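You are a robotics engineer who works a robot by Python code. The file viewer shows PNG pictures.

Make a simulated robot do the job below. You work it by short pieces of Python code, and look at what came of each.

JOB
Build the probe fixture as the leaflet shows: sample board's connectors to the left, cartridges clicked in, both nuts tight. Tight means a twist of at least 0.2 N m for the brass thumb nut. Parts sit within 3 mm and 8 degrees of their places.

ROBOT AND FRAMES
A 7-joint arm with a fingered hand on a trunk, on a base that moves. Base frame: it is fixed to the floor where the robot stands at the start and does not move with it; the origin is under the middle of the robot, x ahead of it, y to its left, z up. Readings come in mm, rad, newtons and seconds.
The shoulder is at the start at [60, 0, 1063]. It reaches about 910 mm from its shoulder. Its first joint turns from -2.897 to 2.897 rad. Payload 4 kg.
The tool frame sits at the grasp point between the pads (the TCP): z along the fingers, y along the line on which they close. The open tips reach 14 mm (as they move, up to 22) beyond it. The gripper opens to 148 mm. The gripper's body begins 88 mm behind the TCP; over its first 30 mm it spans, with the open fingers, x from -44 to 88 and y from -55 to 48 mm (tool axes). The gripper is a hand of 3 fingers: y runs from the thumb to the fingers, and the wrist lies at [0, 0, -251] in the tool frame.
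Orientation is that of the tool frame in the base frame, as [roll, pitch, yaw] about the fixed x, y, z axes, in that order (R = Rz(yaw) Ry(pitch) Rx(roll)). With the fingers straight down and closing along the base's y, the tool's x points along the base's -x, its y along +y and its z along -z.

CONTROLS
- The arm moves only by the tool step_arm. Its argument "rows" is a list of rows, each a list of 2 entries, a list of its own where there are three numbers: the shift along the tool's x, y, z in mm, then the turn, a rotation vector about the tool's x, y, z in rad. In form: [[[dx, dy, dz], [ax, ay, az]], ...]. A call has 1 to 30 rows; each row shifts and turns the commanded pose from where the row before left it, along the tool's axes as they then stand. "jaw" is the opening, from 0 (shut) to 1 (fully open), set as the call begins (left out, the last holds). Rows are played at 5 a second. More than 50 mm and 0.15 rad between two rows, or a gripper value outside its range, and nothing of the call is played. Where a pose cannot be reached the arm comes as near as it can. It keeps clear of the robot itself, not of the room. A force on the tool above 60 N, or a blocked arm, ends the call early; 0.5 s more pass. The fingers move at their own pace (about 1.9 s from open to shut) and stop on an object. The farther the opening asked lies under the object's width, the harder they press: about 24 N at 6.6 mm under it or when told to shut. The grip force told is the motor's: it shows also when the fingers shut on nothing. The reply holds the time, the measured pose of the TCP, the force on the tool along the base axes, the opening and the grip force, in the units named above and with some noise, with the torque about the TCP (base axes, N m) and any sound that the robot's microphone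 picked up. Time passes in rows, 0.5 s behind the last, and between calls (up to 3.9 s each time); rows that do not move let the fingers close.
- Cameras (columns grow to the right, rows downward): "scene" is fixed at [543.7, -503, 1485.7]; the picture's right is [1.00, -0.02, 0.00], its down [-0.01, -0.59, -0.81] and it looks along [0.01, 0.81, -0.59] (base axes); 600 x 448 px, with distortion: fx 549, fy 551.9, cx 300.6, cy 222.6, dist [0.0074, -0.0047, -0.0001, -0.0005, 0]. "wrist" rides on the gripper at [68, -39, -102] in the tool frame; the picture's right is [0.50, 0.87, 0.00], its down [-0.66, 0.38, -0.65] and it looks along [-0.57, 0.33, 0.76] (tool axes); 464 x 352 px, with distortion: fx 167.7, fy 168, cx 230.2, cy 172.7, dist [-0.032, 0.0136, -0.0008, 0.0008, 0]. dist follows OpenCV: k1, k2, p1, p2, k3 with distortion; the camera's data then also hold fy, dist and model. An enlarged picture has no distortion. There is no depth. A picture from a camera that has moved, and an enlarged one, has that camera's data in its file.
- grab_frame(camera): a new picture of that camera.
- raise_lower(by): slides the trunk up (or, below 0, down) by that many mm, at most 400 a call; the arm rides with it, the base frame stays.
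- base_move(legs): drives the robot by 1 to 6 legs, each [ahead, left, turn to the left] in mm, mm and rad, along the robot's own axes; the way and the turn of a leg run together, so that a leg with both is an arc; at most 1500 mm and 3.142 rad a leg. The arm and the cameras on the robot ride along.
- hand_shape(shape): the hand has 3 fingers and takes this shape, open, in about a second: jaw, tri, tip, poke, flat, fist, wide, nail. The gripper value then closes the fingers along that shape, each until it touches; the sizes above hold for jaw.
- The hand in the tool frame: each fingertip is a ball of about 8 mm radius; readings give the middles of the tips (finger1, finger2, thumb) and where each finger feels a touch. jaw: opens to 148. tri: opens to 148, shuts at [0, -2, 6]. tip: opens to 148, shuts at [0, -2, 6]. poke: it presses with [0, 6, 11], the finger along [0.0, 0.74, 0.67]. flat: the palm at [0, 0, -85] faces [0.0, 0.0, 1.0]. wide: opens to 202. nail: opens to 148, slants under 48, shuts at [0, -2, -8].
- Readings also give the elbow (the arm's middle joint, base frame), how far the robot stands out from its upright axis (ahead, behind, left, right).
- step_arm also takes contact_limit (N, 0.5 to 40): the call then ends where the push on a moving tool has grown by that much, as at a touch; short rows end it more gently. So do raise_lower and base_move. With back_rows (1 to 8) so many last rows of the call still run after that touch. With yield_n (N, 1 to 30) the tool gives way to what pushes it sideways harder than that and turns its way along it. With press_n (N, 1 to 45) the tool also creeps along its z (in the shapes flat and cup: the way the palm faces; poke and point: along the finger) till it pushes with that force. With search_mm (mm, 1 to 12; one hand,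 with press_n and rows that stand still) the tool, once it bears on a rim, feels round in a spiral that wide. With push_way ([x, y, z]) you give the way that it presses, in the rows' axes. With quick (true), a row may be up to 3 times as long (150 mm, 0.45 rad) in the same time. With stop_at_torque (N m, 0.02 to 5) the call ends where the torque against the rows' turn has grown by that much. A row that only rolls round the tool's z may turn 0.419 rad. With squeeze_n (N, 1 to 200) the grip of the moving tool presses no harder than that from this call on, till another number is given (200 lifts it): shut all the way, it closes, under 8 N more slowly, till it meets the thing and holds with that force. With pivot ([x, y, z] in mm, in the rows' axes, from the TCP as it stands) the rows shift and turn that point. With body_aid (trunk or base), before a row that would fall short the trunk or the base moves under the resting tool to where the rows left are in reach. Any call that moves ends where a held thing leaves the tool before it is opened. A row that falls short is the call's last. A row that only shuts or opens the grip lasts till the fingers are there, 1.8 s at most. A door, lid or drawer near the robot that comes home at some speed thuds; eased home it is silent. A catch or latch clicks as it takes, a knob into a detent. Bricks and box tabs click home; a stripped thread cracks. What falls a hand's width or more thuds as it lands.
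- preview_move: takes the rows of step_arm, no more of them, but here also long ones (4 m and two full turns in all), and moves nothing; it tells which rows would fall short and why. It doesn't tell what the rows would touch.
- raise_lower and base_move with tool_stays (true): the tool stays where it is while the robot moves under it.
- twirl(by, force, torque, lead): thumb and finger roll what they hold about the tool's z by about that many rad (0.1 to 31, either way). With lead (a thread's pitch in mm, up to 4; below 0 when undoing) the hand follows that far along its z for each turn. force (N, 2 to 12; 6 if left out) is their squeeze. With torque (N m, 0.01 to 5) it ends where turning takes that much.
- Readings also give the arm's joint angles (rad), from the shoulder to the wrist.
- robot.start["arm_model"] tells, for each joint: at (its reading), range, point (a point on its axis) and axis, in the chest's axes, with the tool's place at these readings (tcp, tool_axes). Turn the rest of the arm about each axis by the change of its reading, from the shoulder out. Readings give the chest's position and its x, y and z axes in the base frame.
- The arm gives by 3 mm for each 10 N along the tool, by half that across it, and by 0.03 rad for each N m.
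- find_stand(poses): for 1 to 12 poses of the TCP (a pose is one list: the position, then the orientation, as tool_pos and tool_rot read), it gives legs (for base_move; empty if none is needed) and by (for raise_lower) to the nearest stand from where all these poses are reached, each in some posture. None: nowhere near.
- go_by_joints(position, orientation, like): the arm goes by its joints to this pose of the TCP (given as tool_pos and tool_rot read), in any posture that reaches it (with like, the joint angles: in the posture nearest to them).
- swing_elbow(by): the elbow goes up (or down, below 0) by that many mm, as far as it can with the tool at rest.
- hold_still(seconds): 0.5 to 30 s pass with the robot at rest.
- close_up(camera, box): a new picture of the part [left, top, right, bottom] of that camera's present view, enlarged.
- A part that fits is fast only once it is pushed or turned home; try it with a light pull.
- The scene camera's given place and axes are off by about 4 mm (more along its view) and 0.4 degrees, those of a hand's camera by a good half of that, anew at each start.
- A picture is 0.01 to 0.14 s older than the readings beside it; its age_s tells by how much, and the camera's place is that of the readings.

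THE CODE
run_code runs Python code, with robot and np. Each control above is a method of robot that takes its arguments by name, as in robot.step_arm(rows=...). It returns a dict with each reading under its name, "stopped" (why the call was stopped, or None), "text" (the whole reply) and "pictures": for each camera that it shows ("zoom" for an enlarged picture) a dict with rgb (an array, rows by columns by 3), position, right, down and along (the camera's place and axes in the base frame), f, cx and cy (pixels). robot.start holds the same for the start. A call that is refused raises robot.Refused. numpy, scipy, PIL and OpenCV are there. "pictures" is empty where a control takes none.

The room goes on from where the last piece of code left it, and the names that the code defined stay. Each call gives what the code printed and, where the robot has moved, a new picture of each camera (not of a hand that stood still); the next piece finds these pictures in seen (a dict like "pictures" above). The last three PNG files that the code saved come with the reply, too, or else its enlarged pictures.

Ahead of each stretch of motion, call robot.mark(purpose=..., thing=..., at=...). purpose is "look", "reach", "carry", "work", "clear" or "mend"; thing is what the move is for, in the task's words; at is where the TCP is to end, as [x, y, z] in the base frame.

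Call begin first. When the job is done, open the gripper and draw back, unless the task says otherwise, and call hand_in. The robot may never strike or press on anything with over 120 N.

Request:
begin()

```text
The code runs in /workdir/runs/start0.
time: 0.0
tool_pos: [338.4, -104.1, 1080.4]
tool_rot: [3.14, 0.0, 3.141]
wrist_force: [-0.1, 0.4, -0.3]
ft_torque: [-0.01, -0.02, -0.02]
gripper_width: 148.1
grip_force: 0.1
shape: jaw
fingertips: [[70.7, 41.7, 6.3], [-69.8, 41.1, 6.5], [-0.6, -81.4, 5.8]]
joint angles: [0.124, -0.175, -0.206, 2.07, -0.037, 1.243, -1.885]
elbow: [35.9, -4.9, 1401.7]
trunk travel left (down, up): [-498.0, 92.0]
robot x, y, heading: [0.6, -3.2, 0.003]
stands out: [421.0, 285.0, 343.0, 261.0]
chest position: [-0.3, -1.2, 1063.6]
chest axes: [[1.0, 0.0, 0.0], [0.0, 1.0, 0.0], [0.0, 0.0, 1.0]]
at 0 s; pictures: scene, wrist
```

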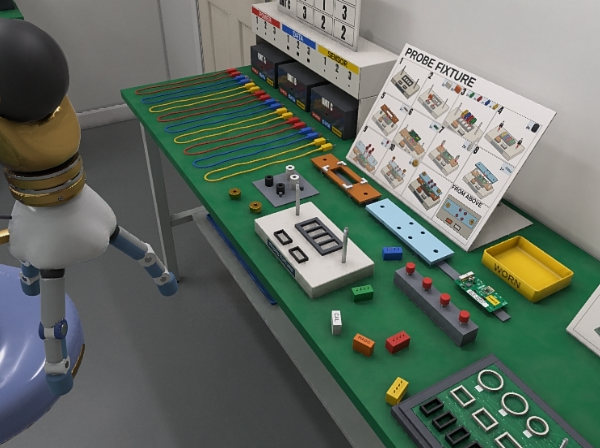

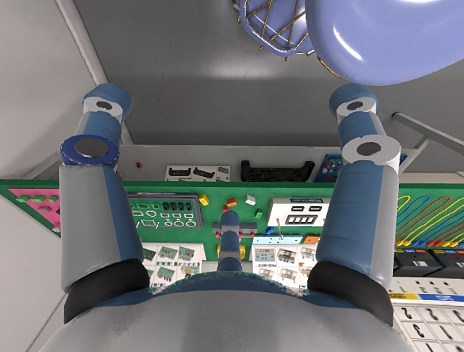

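```python
import json
print({k:(v if k!='pictures' else None) for k,v in robot.start.items()})
r=robot.close_up(camera="scene", box=[345,35,565,255])
print(r['text'])
print({k:v for k,v in r['pictures']['zoom'].items() if k!='rgb'}, r['pictures']['zoom']['rgb'].shape)
```

```text
{'stopped': None, 'text': 'time: 0.0\ntool_pos: [338.4, -104.1, 1080.4]\ntool_rot: [3.14, 0.0, 3.141]\nwrist_force: [-0.1, 0.4, -0.3]\nft_torque: [-0.01, -0.02, -0.02]\ngripper_width: 148.1\ngrip_force: 0.1\nshape: jaw\nfingertips: [[70.7, 41.7, 6.3], [-69.8, 41.1, 6.5], [-0.6, -81.4, 5.8]]\njoint angles: [0.124, -0.175, -0.206, 2.07, -0.037, 1.243, -1.885]\nelbow: [35.9, -4.9, 1401.7]\ntrunk travel left (down, up): [-498.0, 92.0]\nrobot x, y, heading: [0.6, -3.2, 0.003]\nstands out: [421.0, 285.0, 343.0, 261.0]\nchest position: [-0.3, -1.2, 1063.6]\nchest axes: [[1.0, 0.0, 0.0], [0.0, 1.0, 0.0], [0.0, 0.0, 1.0]]', 'time': 0.0, 'tool_pos': [338.4, -104.1, 1080.4], 'tool_rot': [3.14, 0.0, 3.141], 'wrist_force': [-0.1, 0.4, -0.3], 'ft_torque': [-0.01, -0.02, -0.02], 'gripper_width': 148.1, 'grip_force': 0.1, 'shape': 'jaw', 'fingertips': [[70.7, 41.7, 6.3], [-69.8, 41.1, 6.5], [-0.6, -81.4, 5.8]], 'joint angles': [0.124, -0.175, -0.206, 2.07, -0.037, 1.243, -1.885], 'elbow': [35.9, -4.9, 1401.7], 'trunk travel left (down, up)': [-498.0, 92.0], 'robot x, y, heading': [0.6, -3.2, 0.003], 'stands out': [421.0, 285.0, 343.0, 261.0], 'chest position': [-0.3, -1.2, 1063.6], 'chest axes': [[1.0, 0.0, 0.0], [0.0, 1.0, 0.0], [0.0, 0.0, 1.0]], 'pictures': None, 'arm_model': {'at': [0.12392, -0.17401, -0.2056, 2.07014, -0.03735, 1.24198, -1.88513], 'range': [[-2.86234, 2.86234], [-1.46608, 2.05949], [-2.56563, 2.56563], [0.03491, 2.56563], [-2.86234, 2.86234], [-2.00713, 2.00713], [-3.00197, 3.00197]], 'point':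 [[60.0, 0.0, -161.7], [60.0, 0.0, 0.2], [42.7, 2.1, 99.7], [36.2, -4.6, 337.9], [140.1, -39.8, 339.0], [338.1, -104.2, 268.0], [338.1, -104.2, 198.0]], 'axis': [[0.0, 0.0, -1.0], [0.1236, 0.9923, 0.0], [-0.1717, 0.0213, 0.9849], [0.3205, 0.9466, 0.0354], [0.9, -0.2927, -0.3229], [0.3093, 0.951, 0.0], [0.0, 0.0, -1.0]], 'slides': [False, False, False, False, False, False, False], 'tcp': [338.1, -104.2, 17.3], 'tool_axes': [[-1.0, 0.0001, 0.0], [0.0001, 1.0, 0.0], [0.0, 0.0, -1.0]]}}
2.04 times; it has an f, cx and cy of its own
{'position': array([ 543.7, -503. , 1485.7]), 'right': array([ 0.9998, -0.0177,  0.    ]), 'down': array([-0.0105, -0.5907, -0.8068]), 'along': array([ 0.0143,  0.8067, -0.5908]), 'f': 1121.8, 'cx': -15.3, 'cy': 380.9, 'age_s': 0.059} (447, 600, 3)
at 0 s; pictures: 002_zoom.png
```

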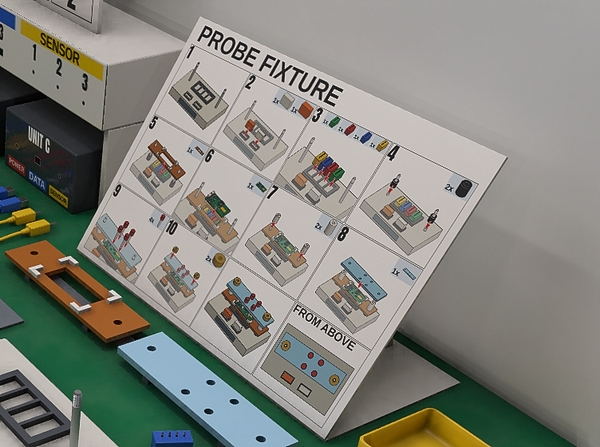

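```python
from PIL import Image
import cv2
def zoom(box,cam="scene",name=None):
    r=robot.close_up(camera=cam, box=box)
    p=r['pictures']['zoom']
    if name: Image.fromarray(p['rgb']).save(name)
    return p
Z={}
Z['a']=zoom([385,55,485,130],name='a.png')
Z['b']=zoom([450,85,550,160],name='b.png')
Z['c']=zoom([360,95,460,170],name='c.png')
```

```text
at 0 s; pictures: a.png, b.png, c.png
```

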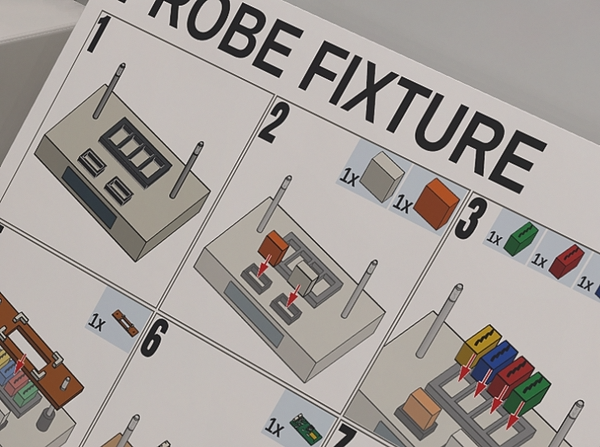

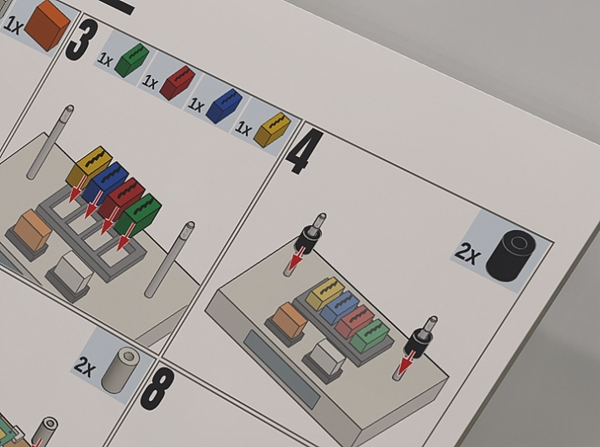

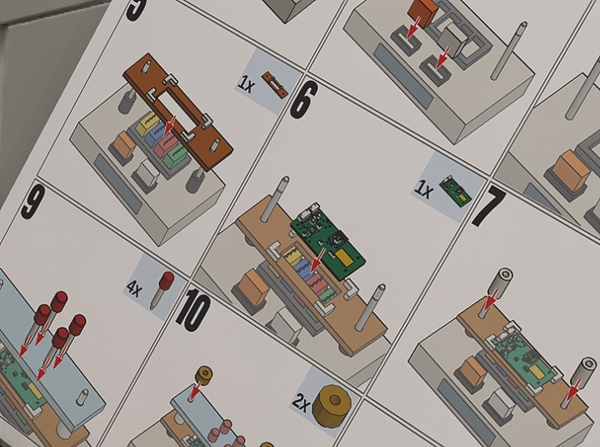

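```python
Z['d']=zoom([425,125,525,200],name='d.png')
Z['e']=zoom([345,130,445,205],name='e.png')
Z['f']=zoom([400,165,500,240],name='f.png')
```

```text
at 0 s; pictures: d.png, e.png, f.png
```

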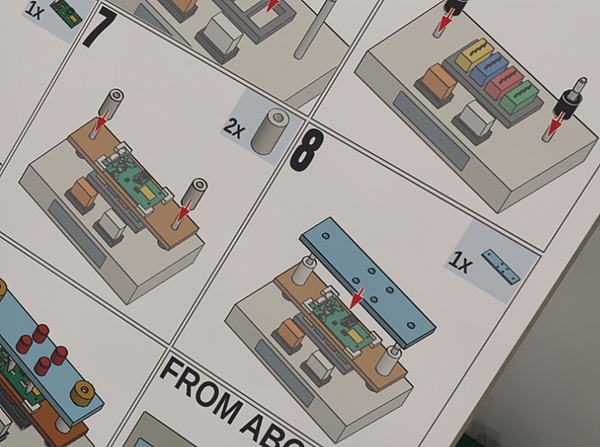

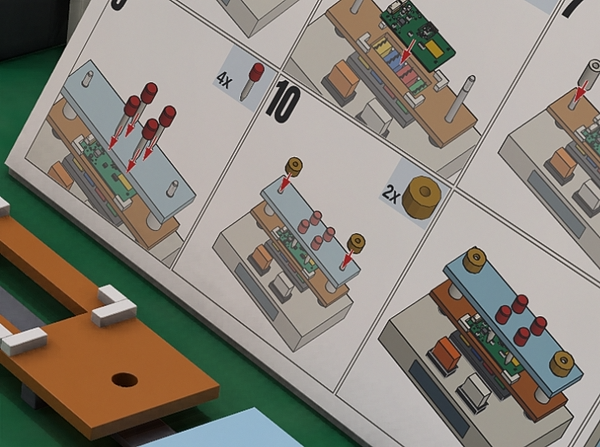

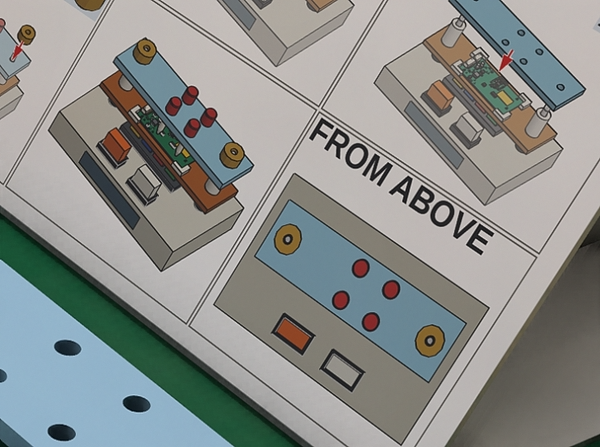

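```python
Z['g']=zoom([245,180,385,305],name='g.png')
Z['h']=zoom([215,145,315,220],name='h.png')
Z['i']=zoom([305,145,405,220],name='i.png')
```

```text
at 0 s; pictures: g.png, h.png, i.png
```

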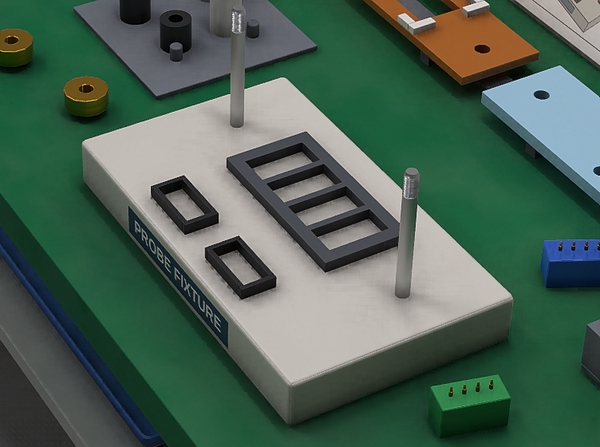

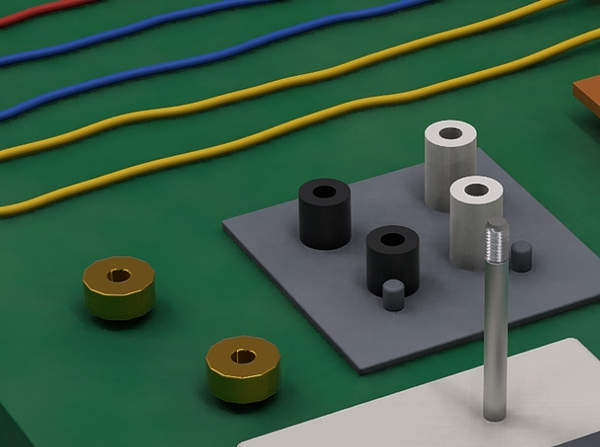

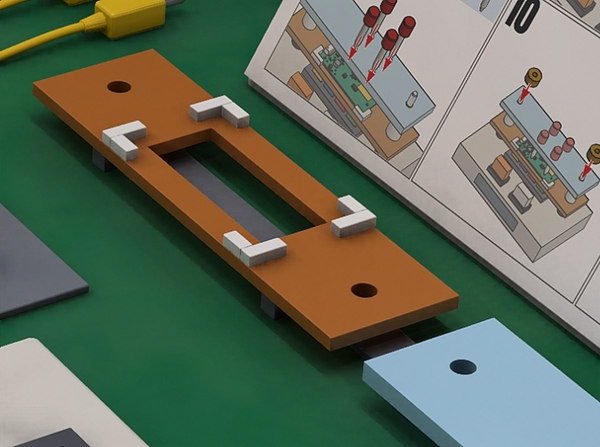

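```python
Z['j']=zoom([360,195,460,270],name='j.png')
Z['k']=zoom([420,255,520,330],name='k.png')
Z['l']=zoom([320,280,420,355],name='l.png')
```

```text
at 0 s; pictures: j.png, k.png, l.png
```

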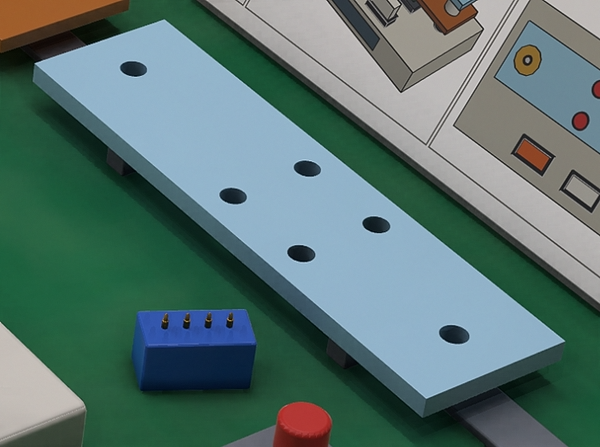

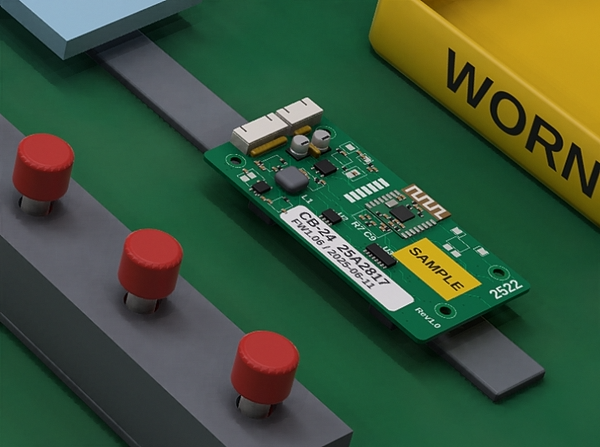

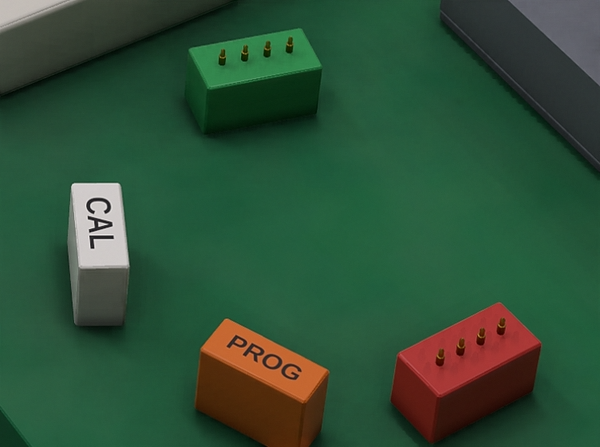

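```python
Z['m']=zoom([345,340,445,415],name='m.png')
Z['n']=zoom([380,240,490,350],name='n.png')
Z['o']=zoom([380,220,600,448],name='o.png')
```

```text
at 0 s; pictures: m.png, n.png, o.png
```

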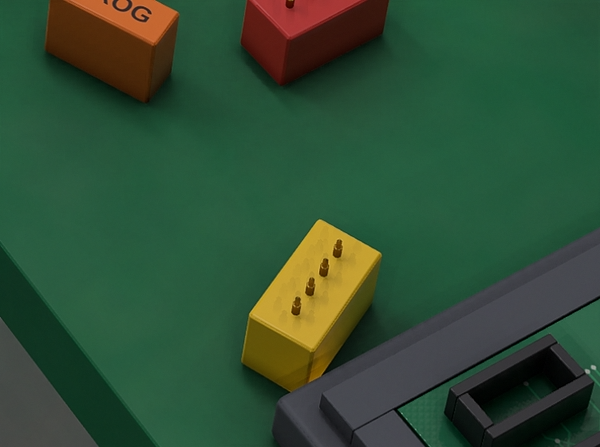

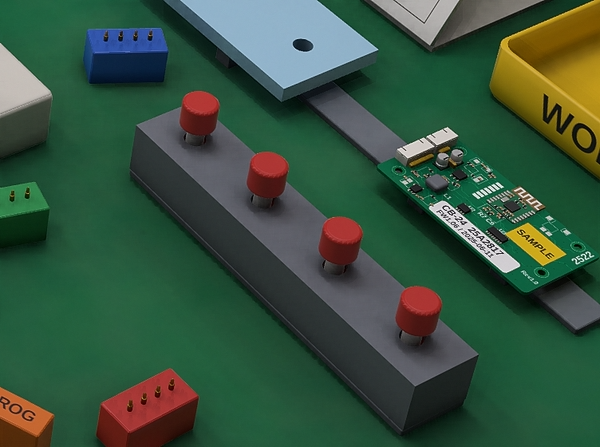

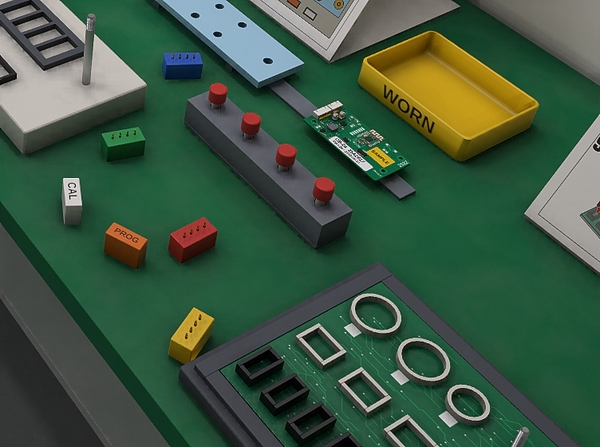

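```python
W={}
W['a']=zoom([258,185,338,245],cam='wrist',name='a.png')
W['b']=zoom([192,185,272,245],cam='wrist',name='b.png')
W['c']=zoom([225,215,325,290],cam='wrist',name='c.png')
for k in W: print({kk:v for kk,v in W[k].items() if kk!='rgb'},W[k]['rgb'].shape)
print({k:v for k,v in robot.start['pictures']['wrist'].items() if k!='rgb'})
print({k:v for k,v in robot.start['pictures']['scene'].items() if k!='rgb'})
```

```text
{'position': array([ 269.5, -143.2, 1182.6]), 'right': array([-4.995e-01,  8.663e-01,  6.000e-04]), 'down': array([0.6556, 0.3776, 0.6539]), 'along': array([ 0.5662,  0.3271, -0.7565]), 'f': 955.1, 'cx': -158.5, 'cy': -66.6, 'age_s': 0.031} (354, 464, 3)
{'position': array([ 269.5, -143.2, 1182.6]), 'right': array([-4.995e-01,  8.663e-01,  6.000e-04]), 'down': array([0.6556, 0.3776, 0.6539]), 'along': array([ 0.5662,  0.3271, -0.7565]), 'f': 965.1, 'cx': 221.8, 'cy': -67.7, 'age_s': 0.031} (354, 464, 3)
{'position': array([ 269.5, -143.2, 1182.6]), 'right': array([-4.995e-01,  8.663e-01,  6.000e-04]), 'down': array([0.6556, 0.3776, 0.6539]), 'along': array([ 0.5662,  0.3271, -0.7565]), 'f': 764.4, 'cx': 24.4, 'cy': -191.2, 'age_s': 0.031} (354, 464, 3)
{'position': array([ 269.5, -143.2, 1182.6]), 'right': array([-4.995e-01,  8.663e-01,  6.000e-04]), 'down': array([0.6556, 0.3776, 0.6539]), 'along': array([ 0.5662,  0.3271, -0.7565]), 'f': 167.7, 'cx': 230.2, 'cy': 172.7, 'fy': 168.0, 'dist': array([-0.032 ,  0.0136, -0.0008,  0.0008,  0.    ]), 'model': 'radial', 'age_s': 0.031}
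{'position': array([ 543.7, -503. , 1485.7]), 'right': array([ 0.9998, -0.0177,  0.    ]), 'down': array([-0.0105, -0.5907, -0.8068]), 'along': array([ 0.0143,  0.8067, -0.5908]), 'f': 549.0, 'cx': 300.6, 'cy': 222.6, 'fy': 551.9, 'dist': array([ 0.0074, -0.0047, -0.0001, -0.0005,  0.    ]), 'model': 'radial', 'age_s': 0.059}
at 0 s; pictures: a.png, b.png, c.png
```

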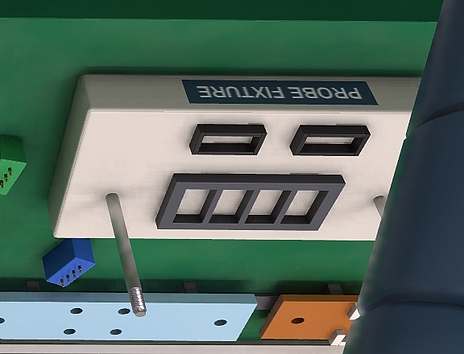

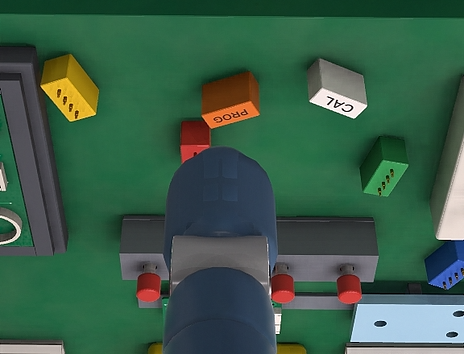

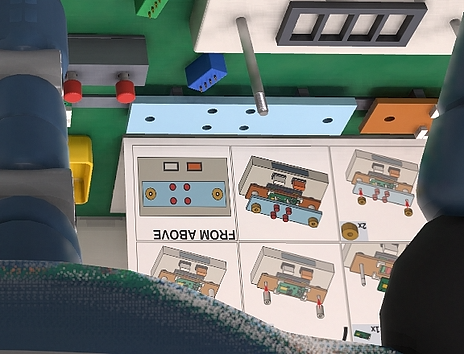

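```python
np.set_printoptions(precision=2,suppress=True,linewidth=160)
def ray(p,u,v):
    x=(u-p['cx'])/p['f']; y=(v-p['cy'])/p.get('fy',p['f'])
    if 'dist' in p and p['dist'] is not None:
        K=np.array([[p['f'],0,p['cx']],[0,p.get('fy',p['f']),p['cy']],[0,0,1]])
        x,y=cv2.undistortPoints(np.array([[[u,v]]],float),K,np.array(p['dist'],float))[0,0]
    d=np.array(p['along'])+x*np.array(p['right'])+y*np.array(p['down'])
    return np.array(p['position'],float),d/np.linalg.norm(d)
def tri(obs):
    A=np.zeros((3,3));b=np.zeros(3);rs=[]
    for p,u,v in obs:
        o,d=ray(p,u,v);M=np.eye(3)-np.outer(d,d);A+=M;b+=M@o;rs.append((o,M))
    X=np.linalg.solve(A,b)
    return X,np.array([np.linalg.norm(M@(X-o)) for o,M in rs])
def onz(p,u,v,z):
    o,d=ray(p,u,v);return o+d*(z-o[2])/d[2]
def proj(p,X):
    X=np.atleast_2d(np.array(X,float))-np.array(p['position'])
    x=X@np.array(p['right']);y=X@np.array(p['down']);z=X@np.array(p['along'])
    x=x/z;y=y/z
    if 'dist' in p and p['dist'] is not None:
        k1,k2,p1,p2,k3=p['dist'];r2=x*x+y*y;k=1+k1*r2+k2*r2**2+k3*r2**3
        x,y=x*k+2*p1*x*y+p2*(r2+2*x*x),y*k+p1*(r2+2*y*y)+2*p2*x*y
    return np.squeeze(np.stack([p['cx']+p['f']*x,p['cy']+p.get('fy',p['f'])*y],1))
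for n,o in dict(postRtop=[(Z['g'],411,172),(W['a'],140,313)],postRbase=[(Z['g'],402,294),(W['a'],112,197)],
  postLbase=[(Z['g'],237,124),(W['a'],380,200)],
  FR=[(Z['g'],290,385),(W['a'],88,109)],BR=[(Z['g'],512,297),(W['a'],58,233)],FRbot=[(Z['g'],292,424),(W['a'],80,76)],
  holeR=[(Z['j'],454,334),(W['c'],150,119)],holeL=[(Z['j'],133,68),(W['c'],327,120)],
  orR=[(Z['i'],364,290),(W['a'],297,320)],
  calc=[(Z['l'],100,225),(W['b'],338,102)],prog=[(Z['l'],265,358),(W['b'],231,115)]).items():
    print(n,*tri(o))
```

```text
postRtop [636.64 265.82 910.4 ] [0.6 0.6]
postRbase [635.8  265.38 833.56] [1.01 1.01]
postLbase [553.55 415.71 833.71] [0.65 0.65]
FR [576.32 197.95 832.8 ] [0.11 0.11]
BR [692.94 268.93 827.52] [0.88 0.88]
FRbot [577.72 199.42 805.94] [0.26 0.26]
holeR [816.74 309.58 822.75] [2.19 2.19]
holeL [734.37 458.58 823.19] [1.24 1.24]
orR [705.6  512.24 820.54] [1.18 1.18]
calc [614.25 132.87 826.49] [0.23 0.23]
prog [654.37  84.74 826.74] [0.77 0.77]
at 0 s; pictures: none, as the robot has not moved
```

```python
Z['h1']=zoom([100,215,200,310],name='a.png')
Z['h2']=zoom([10,310,110,400],name='b.png')
Z['h3']=zoom([0,180,240,410],name='c.png')
```

```text
at 0 s; pictures: a.png, b.png, c.png
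```

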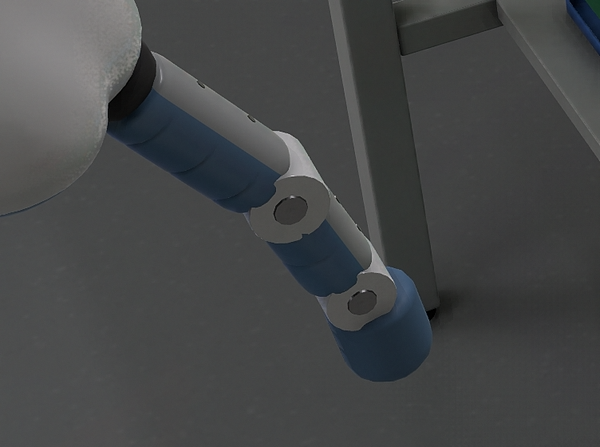

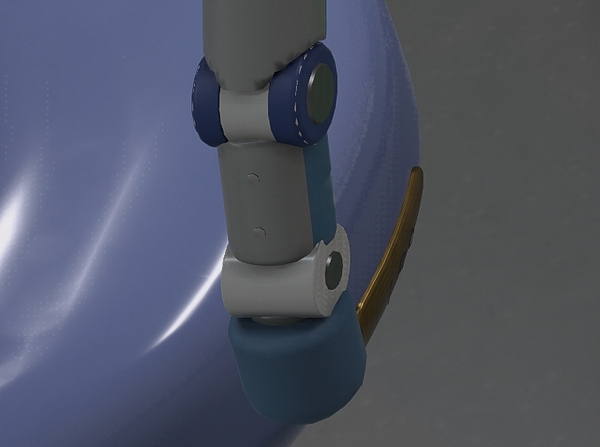

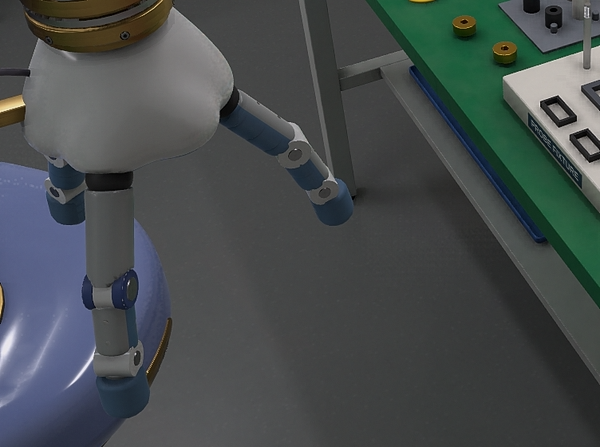

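```python
W['d']=zoom([210,0,464,190],cam='wrist',name='a.png')
Z['p']=zoom([0,230,290,448],name='b.png')
Z['q']=zoom([100,60,400,285],name='c.png')
```

```text
at 0 s; pictures: a.png, b.png, c.png
```

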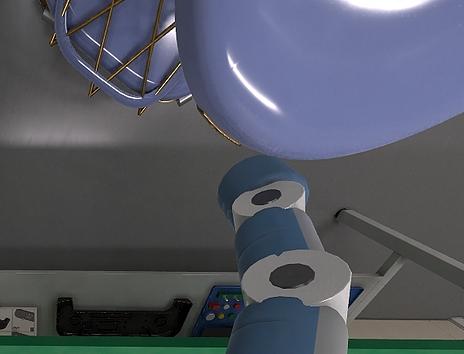

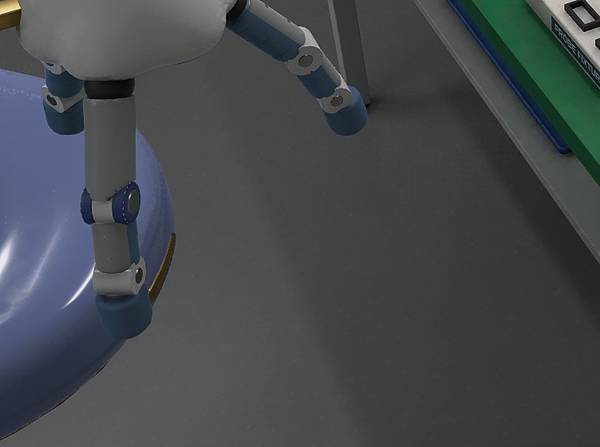

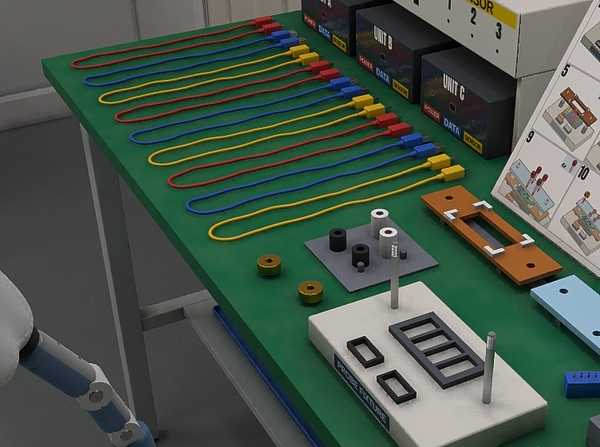

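```python
th=np.radians(28.7)
O=np.array([594.7,340.5,0.]); 
def benchR(th): return np.array([[np.sin(th),np.cos(th),0],[-np.cos(th),np.sin(th),0],[0,0,1.]])
RB=benchR(th)
def B(X): return (np.array(X,float)-O)@RB
def Wd(x): return np.array(x,float)@RB.T+O
S0=robot.start['pictures']['scene']
zt=805
for n,(p,u,v,z) in dict(edgeL=(Z['q'],42,60,zt),edge2=(Z['q'],300,425,zt),edge3=(Z['m'],0,240,zt),edge4=(Z['m'],155,447,zt),
 FL=(Z['g'],83,142,833),FR=(Z['g'],290,385,833),BR=(Z['g'],512,297,833),BL=(Z['g'],285,78,833),
 s1a=(Z['g'],151,187,838),s1b=(Z['g'],186,222,838),s1c=(Z['g'],218,211,838),s1d=(Z['g'],183,176,838),
 s2a=(Z['g'],205,248,838),s2b=(Z['g'],241,288,838),s2c=(Z['g'],276,275,838),s2d=(Z['g'],239,236,838),
 fa=(Z['g'],226,158,838),fb=(Z['g'],325,262,838),fd=(Z['g'],305,132,838),
 cal1=(Z['l'],71,183,827),cal2=(Z['l'],79,268,827),cal3=(Z['l'],129,267,827),cal4=(Z['l'],121,183,827),calb=(Z['l'],76,325,zt),
 pr1=(Z['l'],225,318,827),pr2=(Z['l'],200,349,827),pr3=(Z['l'],305,403,827),pr4=(Z['l'],329,371,827),
 r1=(Z['l'],397,354,823),r2=(Z['l'],438,396,823),r3=(Z['l'],541,342,823),r4=(Z['l'],500,302,823),rb=(Z['l'],433,444,zt),
 g1=(Z['l'],188,49,823),g2=(Z['l'],207,88,823),g3=(Z['l'],322,66,823),g4=(Z['l'],302,27,823),gb=(Z['l'],205,133,zt),
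 y=(Z['m'],316,284,823),b=(Z['j'],195,327,823),
 nut1=(Z['h'],119,275,815),nut2=(Z['h'],243,356,815),bs1=(Z['h'],324,191,825),bs2=(Z['h'],393,239,825),ws1=(Z['h'],450,132,833),ws2=(Z['h'],476,189,833),
 o1=(Z['i'],34,83,822),o2=(Z['i'],331,339,822),o3=(Z['i'],459,295,822),o4=(Z['i'],153,49,822),
 bl1=(Z['j'],34,63,824),bl2=(Z['j'],425,399,824),bl3=(Z['j'],565,340,824),bl4=(Z['j'],165,20,824),
 pcb1=(Z['k'],203,153,817),pcb2=(Z['k'],421,342,817),pcb3=(Z['k'],530,288,817),
 p1=(Z['n'],200,102,850),p4=(Z['n'],420,298,850),leafL=(Z['i'],245,75,zt),leafR=(Z['o'],330,62,zt)).items():
    print(n,B(onz(p,u,v,z)))
print(B([0,0,0]))
print('gold',tri([(Z['p'],174,235),(W['d'],240,145)]),tri([(Z['p'],153,300),(W['d'],198,109)]))
```

```text
edgeL [-972.84 -131.31  805.  ]
edge2 [   1.67 -150.53  805.  ]
edge3 [ 289.21 -129.51  805.  ]
edge4 [ 357.47 -130.6   805.  ]
FL [-113.35  -83.98  833.  ]
FR [116.25 -84.59 833.  ]
BR [116.11  46.84 833.  ]
BL [-112.34   47.69  833.  ]
s1a [-51.19 -72.93 838.  ]
s1b [-14.77 -70.96 838.  ]
s1c [-14.65 -51.64 838.  ]
s1d [-51.35 -53.16 838.  ]
s2a [  9.41 -72.73 838.  ]
s2b [ 46.76 -72.34 838.  ]
s2c [ 46.68 -51.7  838.  ]
s2d [  9.48 -52.42 838.  ]
fa [-54.18 -24.66 838.  ]
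fb [ 50.18 -24.43 838.  ]
fd [-53.67  26.05 838.  ]
cal1 [174.67 -81.37 827.  ]
cal2 [202.76 -96.6  827.  ]
cal3 [209.16 -84.65 827.  ]
cal4 [181.57 -69.28 827.  ]
calb [203.08 -96.86 805.  ]
pr1 [237.2  -72.51 827.  ]
pr2 [242.91 -84.4  827.  ]
pr3 [271.64 -71.14 827.  ]
pr4 [265.91 -59.36 827.  ]
r1 [267.32 -37.89 823.  ]
r2 [284.23 -37.3  823.  ]
r3 [282.9   -2.14 823.  ]
r4 [266.24  -2.7  823.  ]
rb [285.02 -37.33 805.  ]
g1 [142.19 -20.06 823.  ]
g2 [158.58 -24.5  823.  ]
g3 [167.56   9.83 823.  ]
g4 [151.02  14.53 823.  ]
gb [158.85 -24.13 805.  ]
y [349.26 -78.69 823.  ]
b [ 92.97 107.96 823.  ]
nut1 [-256.22  -65.12  815.  ]
nut2 [-184.84  -48.33  815.  ]
bs1 [-256.94   21.68  825.  ]
bs2 [-213.53   28.52  825.  ]
ws1 [-259.91   78.52  833.  ]
ws2 [-217.91   66.65  833.  ]
o1 [-285.67  149.69  822.  ]
o2 [-73.25 148.4  822.  ]
o3 [-73.73 205.67 822.  ]
o4 [-285.6   206.63  822.  ]
bl1 [-53.73 148.63 824.  ]
bl2 [157.67 147.39 824.  ]
bl3 [157.35 205.09 824.  ]
bl4 [-52.81 205.76 824.  ]
pcb1 [212.16 155.31 817.  ]
pcb2 [302.21 154.18 817.  ]
pcb3 [302.03 197.16 817.  ]
p1 [168.23  86.9  850.  ]
p4 [303.77  86.96 850.  ]
leafL [-273.43  244.95  805.  ]
leafR [152.93 246.85 805.  ]
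[  13.08 -685.15    0.  ]
gold (array([227.87,  59.67, 850.53]), array([1.35, 1.35])) (array([228.64,   3.3 , 847.62]), array([2.24, 2.24]))
at 0 s; pictures: none, as the robot has not moved
```

```python
from scipy.spatial.transform import Rotation as Rot
for z in (50,150,250,350):
    print(z,[onz(W['d'],u,v,z) for u,v in [(90,97),(140,113),(190,98),(55,40)]])
print('foot',B(onz(Z['p'],368,103,0)),B(onz(W['d'],338,218,0)))
for z in (150,250,350,450): print(z,B(onz(Z['p'],600,262,z)),B(onz(Z['p'],415,0,z)),B(onz(W['d'],100,271,z)))
def Rtool(thumb_deg):
    # fingers down; the thumb lies at this azimuth in the bench axes (0 = right, 90 = away)
    a=np.radians(thumb_deg); y=-(RB@np.array([np.cos(a),np.sin(a),0])); z=np.array([0,0,-1.]); return np.stack([np.cross(y,z),y,z],1)
def rpy(R): return Rot.from_matrix(R).as_euler('xyz')
poses=[list(Wd(p))+list(rpy(Rtool(a))) for p,a in [([-180,177,825],-90),([257,176,825],-90),([349,-79,825],-90),([-256,-65,815],-90),([0,0,960],-90),([-180,177,930],-90)]]
print(robot.find_stand(poses=[[float(x) for x in p] for p in poses])['text'])
print(rpy(Rtool(0)))
```

```text
50 [array([268.31,  40.08,  50.  ]), array([223.33, 198.48,  50.  ]), array([119.36, 303.34,  50.  ]), array([ 213.86, -118.7 ,   50.  ])]
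150 [array([268.41,  23.9 , 150.  ]), array([227.41, 168.32, 150.  ]), array([132.61, 263.91, 150.  ]), array([ 218.77, -120.87,  150.  ])]
250 [array([268.52,   7.72, 250.  ]), array([231.48, 138.15, 250.  ]), array([145.87, 224.48, 250.  ]), array([ 223.68, -123.03,  250.  ])]
350 [array([268.62,  -8.46, 350.  ]), array([235.56, 107.98, 350.  ]), array([159.13, 185.06, 350.  ]), array([ 228.6 , -125.19,  350.  ])]
foot [-951.52  -62.35    0.  ] [-942.98  -59.      0.  ]
150 [-273.75   80.27  150.  ] [-1023.95    80.19   150.  ] [  6.39 114.54 150.  ]
250 [-199.7    40.59  250.  ] [-893.74   40.51  250.  ] [ 31.74  53.32 250.  ]
350 [-125.64    0.9   350.  ] [-763.52    0.83  350.  ] [ 57.08  -7.89 350.  ]
450 [-51.59 -38.78 450.  ] [-633.3   -38.85  450.  ] [ 82.43 -69.1  450.  ]
legs: [[375.0, 225.0, 0.0]]
by: -200.0
[-3.14  0.   -2.64]
at 0 s; pictures: scene, wrist
```

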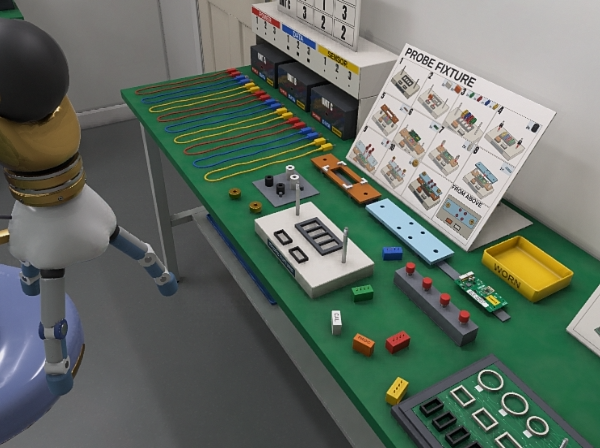

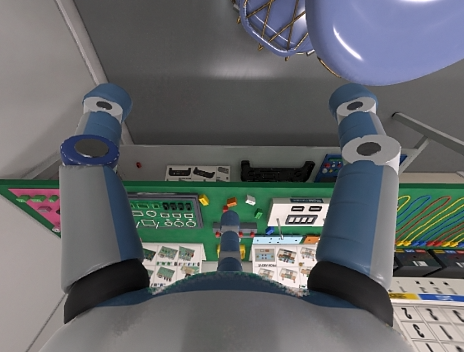

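```python
AM=robot.start['arm_model']
q0=np.array(AM['at']);PT=np.array(AM['point']);AX=np.array(AM['axis']);AX/=np.linalg.norm(AX,axis=1)[:,None];RG=np.array(AM['range'])
def fk(q,full=False):
    R=np.eye(3);t=np.zeros(3);pts=[];axs=[]
    for i in range(7):
        pts.append(R@PT[i]+t);axs.append(R@AX[i])
        Ri=Rot.from_rotvec(AX[i]*(q[i]-q0[i])).as_matrix()
        t=R@(PT[i]-Ri@PT[i])+t;R=R@Ri
    p=R@np.array(AM['tcp'])+t;Rt=R@np.array(AM['tool_axes']).T
    return (p,Rt,np.array(pts),np.array(axs)) if full else (p,Rt)
from scipy.optimize import least_squares
def ik(p,R,qi):
    def f(q):
        pp,RR=fk(q);return np.r_[pp-p,300*Rot.from_matrix(RR@R.T).as_rotvec(),0.5*(q-qi)]
    s=least_squares(f,np.clip(qi,RG[:,0]+1e-3,RG[:,1]-1e-3),bounds=(RG[:,0],RG[:,1]));return s.x,np.linalg.norm(s.fun[:6])
print(np.linalg.norm(PT[3]-PT[1]),np.linalg.norm(PT[5]-PT[3]))
Rz=lambda a:Rot.from_euler('z',a).as_matrix()
for st in ([30,-410],):
  for cz in (1063,960):
    c=Wd([st[0],st[1],cz]);Rc=Rz(th)
    for p in ([-180,177,825],[257,176,825],[349,-79,825],[-256,-65,815],[0,0,960],[-180,177,930],[0,-60,850],[-260,78,830],[304,87,850]):
        for a in (-90,):
            q,e=ik(Rc.T@(Wd(p)-c),Rc.T@Rtool(a),q0+np.array([0,0,0,0,0,0,1.5]))
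            print(cz,p,a,q,round(e,2))
```

```text
338.56888516223694 325.4992780329935
1063 [-180, 177, 825] -90 [-0.44  0.91 -0.11  1.31  0.11  0.92  0.31] 0.0
1063 [257, 176, 825] -90 [ 0.35  0.93 -0.11  1.28  0.1   0.94 -0.47] 0.0
1063 [349, -79, 825] -90 [ 0.78  0.57 -0.11  2.    0.11  0.58 -0.96] 0.0
1063 [-256, -65, 815] -90 [-0.9   0.57 -0.13  2.06  0.14  0.53  0.66] 0.0
1063 [0, 0, 960] -90 [-0.13  0.13 -0.04  2.14  0.01  0.87  0.08] 0.0
1063 [-180, 177, 930] -90 [-0.43  0.76 -0.1   1.24  0.07  1.14  0.34] 0.0
1063 [0, -60, 850] -90 [-0.2   0.26 -0.1   2.45  0.06  0.43  0.04] 0.0
1063 [-260, 78, 830] -90 [-0.67  0.77 -0.11  1.58  0.11  0.8   0.52] 0.0
1063 [304, 87, 850] -90 [ 0.47  0.73 -0.12  1.58  0.11  0.84 -0.64] 0.0
960 [-180, 177, 825] -90 [-0.44  0.76 -0.1   1.24  0.07  1.14  0.34] 0.0
960 [257, 176, 825] -90 [ 0.33  0.78 -0.13  1.21  0.1   1.15 -0.47] 0.0
960 [349, -79, 825] -90 [ 0.64  0.37 -0.27  1.94  0.13  0.85 -0.98] 0.0
960 [-256, -65, 815] -90 [-0.75  0.34  0.05  2.   -0.02  0.8   0.81] 0.0
960 [0, 0, 960] -90 [-0.08  0.    0.    1.95 -0.    1.19  0.09] 0.0
960 [-180, 177, 930] -90 [-0.43  0.69 -0.09  1.04  0.06  1.41  0.35] 0.0
960 [0, -60, 850] -90 [-0.09 -0.01  0.02  2.34  0.    0.81  0.1 ] 0.0
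960 [-260, 78, 830] -90 [-0.64  0.6  -0.06  1.51  0.04  1.03  0.57] 0.0
960 [304, 87, 850] -90 [ 0.44  0.58 -0.17  1.49  0.11  1.08 -0.64] 0.0
at 0 s; pictures: none, as the robot has not moved
```

```python
LOG=[]
def st(r,show=True):
    global last
    last=r;LOG.append({k:v for k,v in r.items() if k!='pictures'})
    if show: print(r['text'])
    return r
cur=np.array(robot.start['robot x, y, heading'])
tgt=Wd([30,-430,0])[:2];t=th-cur[2]
d=Rz(-cur[2])[:2,:2]@(tgt-cur[:2])
V=np.array([[np.sin(t)/t,-(1-np.cos(t))/t],[(1-np.cos(t))/t,np.sin(t)/t]])
leg=np.linalg.solve(V,d);print(leg,t)
robot.mark(purpose="reach",thing="orange PROG module",at=[float(x) for x in Wd([134,-92,1080])])
r=st(robot.base_move(legs=[[float(leg[0]),float(leg[1]),float(t)]]))
print(B(list(r['robot x, y, heading'][:2])+[0]),B(r['tool_pos']))
```

```text
[254.29  50.23] 0.4979094953223726
time: 2.3
tool_pos: [570.4, 179.9, 1079.9]
tool_rot: [-3.141, 0.001, -2.636]
wrist_force: [0.0, 0.0, 0.1]
ft_torque: [0.0, -0.02, -0.01]
gripper_width: 148.1
grip_force: 0.0
shape: jaw
fingertips: [[70.7, 41.7, 6.3], [-69.8, 41.1, 6.5], [-0.6, -81.4, 5.8]]
joint angles: [0.124, -0.175, -0.206, 2.07, -0.038, 1.243, -1.885]
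elbow: [256.7, 125.4, 1400.5]
trunk travel left (down, up): [-498.0, 92.0]
robot x, y, heading: [226.4, 110.8, 0.504]
stands out: [420.0, 341.0, 343.0, 321.0]
chest position: [223.8, 108.7, 1062.8]
chest axes: [[0.8758, 0.4827, 0.0005], [-0.4827, 0.8758, 0.0001], [-0.0003, -0.0004, 1.0]]
[  24.61 -433.36    0.  ] [ 129.2   -98.44 1079.9 ]
at 2 s; pictures: scene, wrist
```

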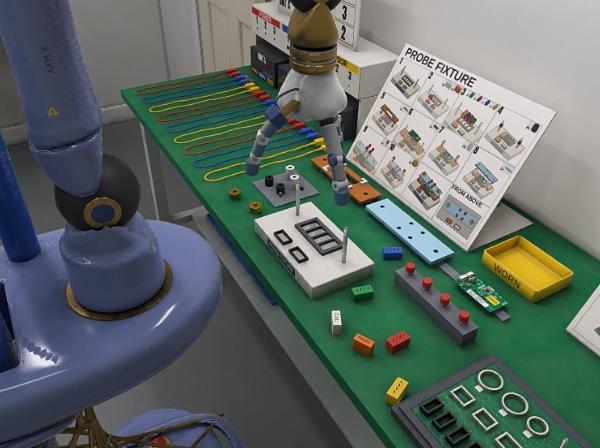

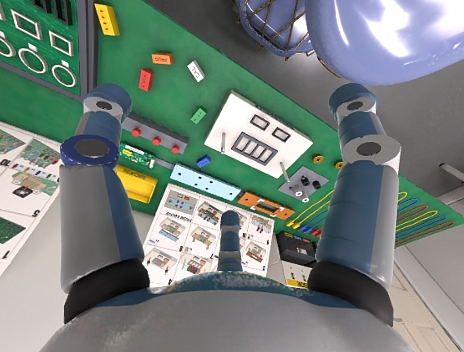

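```python
def zc(cam,X,half=None,name=None,p0=None):
    # enlarged picture centred on a point (bench axes)
    p0=p0 or seen[cam]
    u,v=proj(p0,Wd(X)); Wp,Hp=(600,448) if cam=='scene' else (464,352)
    hw=half or Wp/12; hh=hw*Hp/Wp
    u=min(max(u,hw),Wp-hw);v=min(max(v,hh),Hp-hh)
    p=zoom([float(u-hw),float(v-hh),float(u+hw),float(v+hh)],cam)
    p['tool']=(np.array(last['tool_pos']),np.array(last['tool_rot']));p['cam']=cam;p['t']=last['time']
    if name: save(p,name)
    return p
def save(p,name,s=2):
    im=p['rgb'] if isinstance(p,dict) else p
    Image.fromarray(im).resize((im.shape[1]*s,im.shape[0]*s),Image.BICUBIC).save(name)
V1={}
V1['fix']=zc('wrist',[0,-20,833],half=48,name='a.png')
V1['mod']=zc('wrist',[220,-50,820],half=42,name='b.png')
V1['sp']=zc('wrist',[-230,10,820],name='c.png')
print({k:v for k,v in V1['fix'].items() if k!='rgb'})
```

```text
{'position': array([ 528.8,  114.6, 1182.2]), 'right': array([-0.86,  0.52, -0.  ]), 'down': array([0.39, 0.65, 0.65]), 'along': array([ 0.34,  0.56, -0.76]), 'f': 804.2, 'cx': 89.3, 'cy': 316.9, 'age_s': 0.017, 'tool': (array([ 570.4,  179.9, 1079.9]), array([-3.14,  0.  , -2.64])), 'cam': 'wrist', 't': 2.3}
at 2 s; pictures: a.png, b.png, c.png
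```

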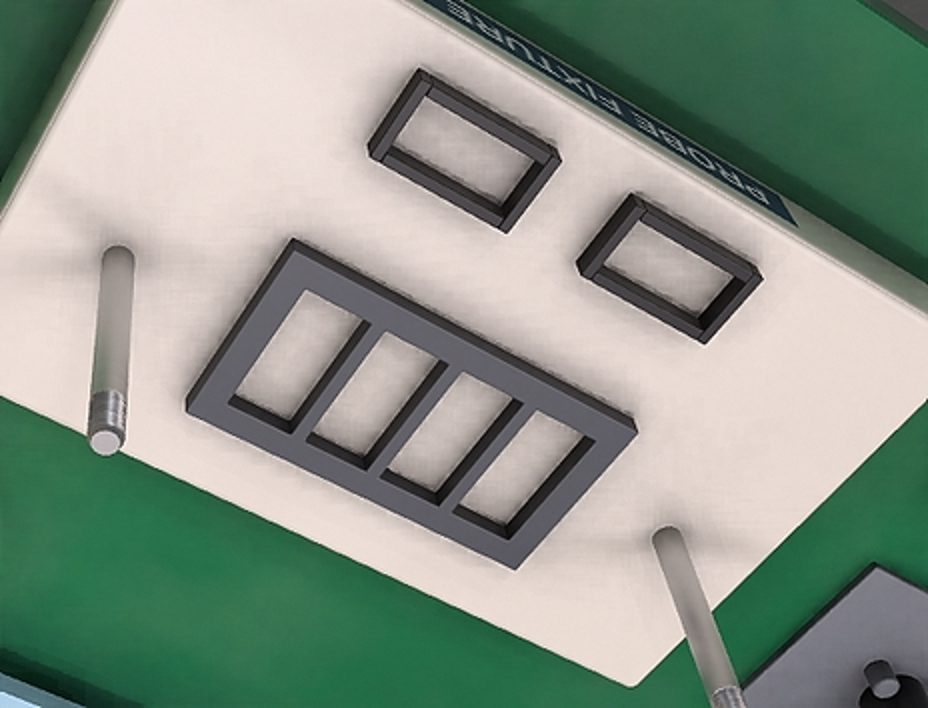

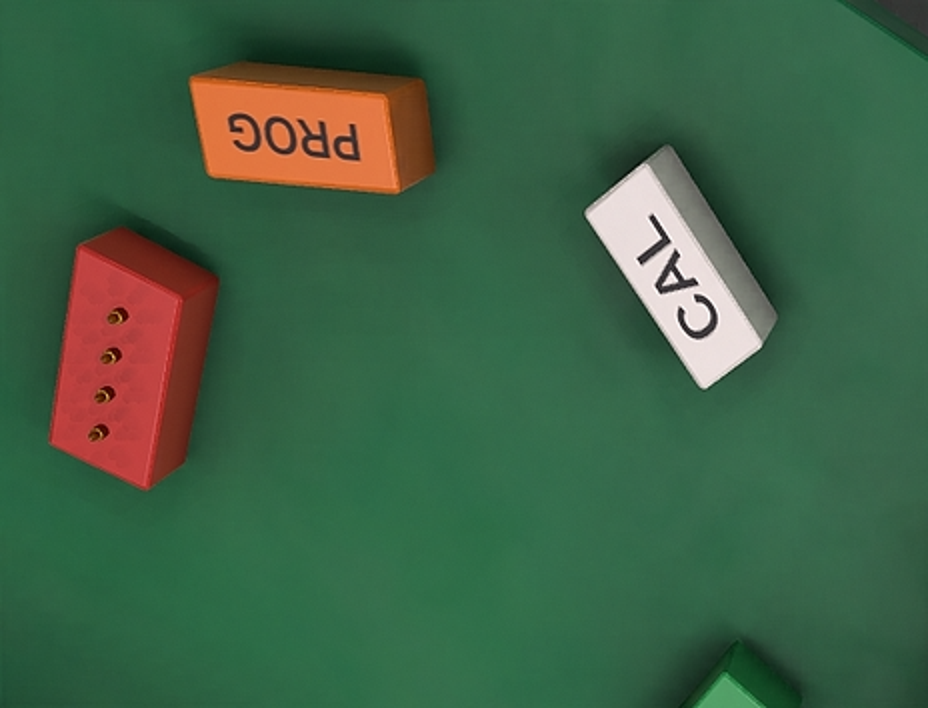

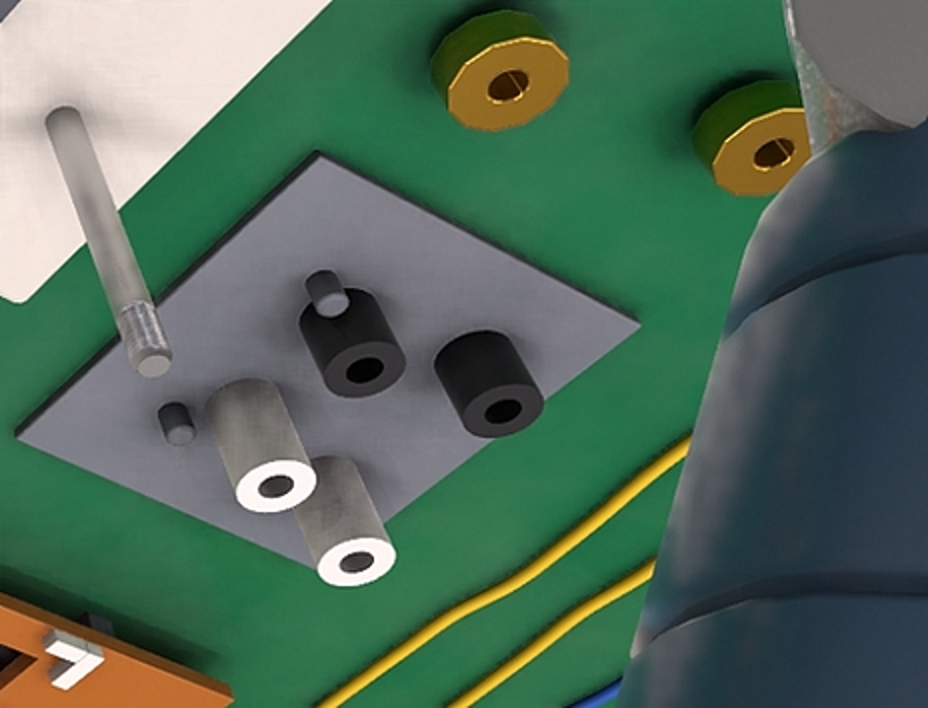

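```python
V1['blue']=zc('wrist',[50,150,820],half=42,name='a.png')
V1['or']=zc('wrist',[-180,177,820],name='b.png')
V1['pcb']=zc('wrist',[230,130,830],name='c.png')
V1['yel']=zc('wrist',[349,-79,820])
V1['leaf']=zc('wrist',[0,280,880])
```

```text
at 2 s; pictures: a.png, b.png, c.png
```

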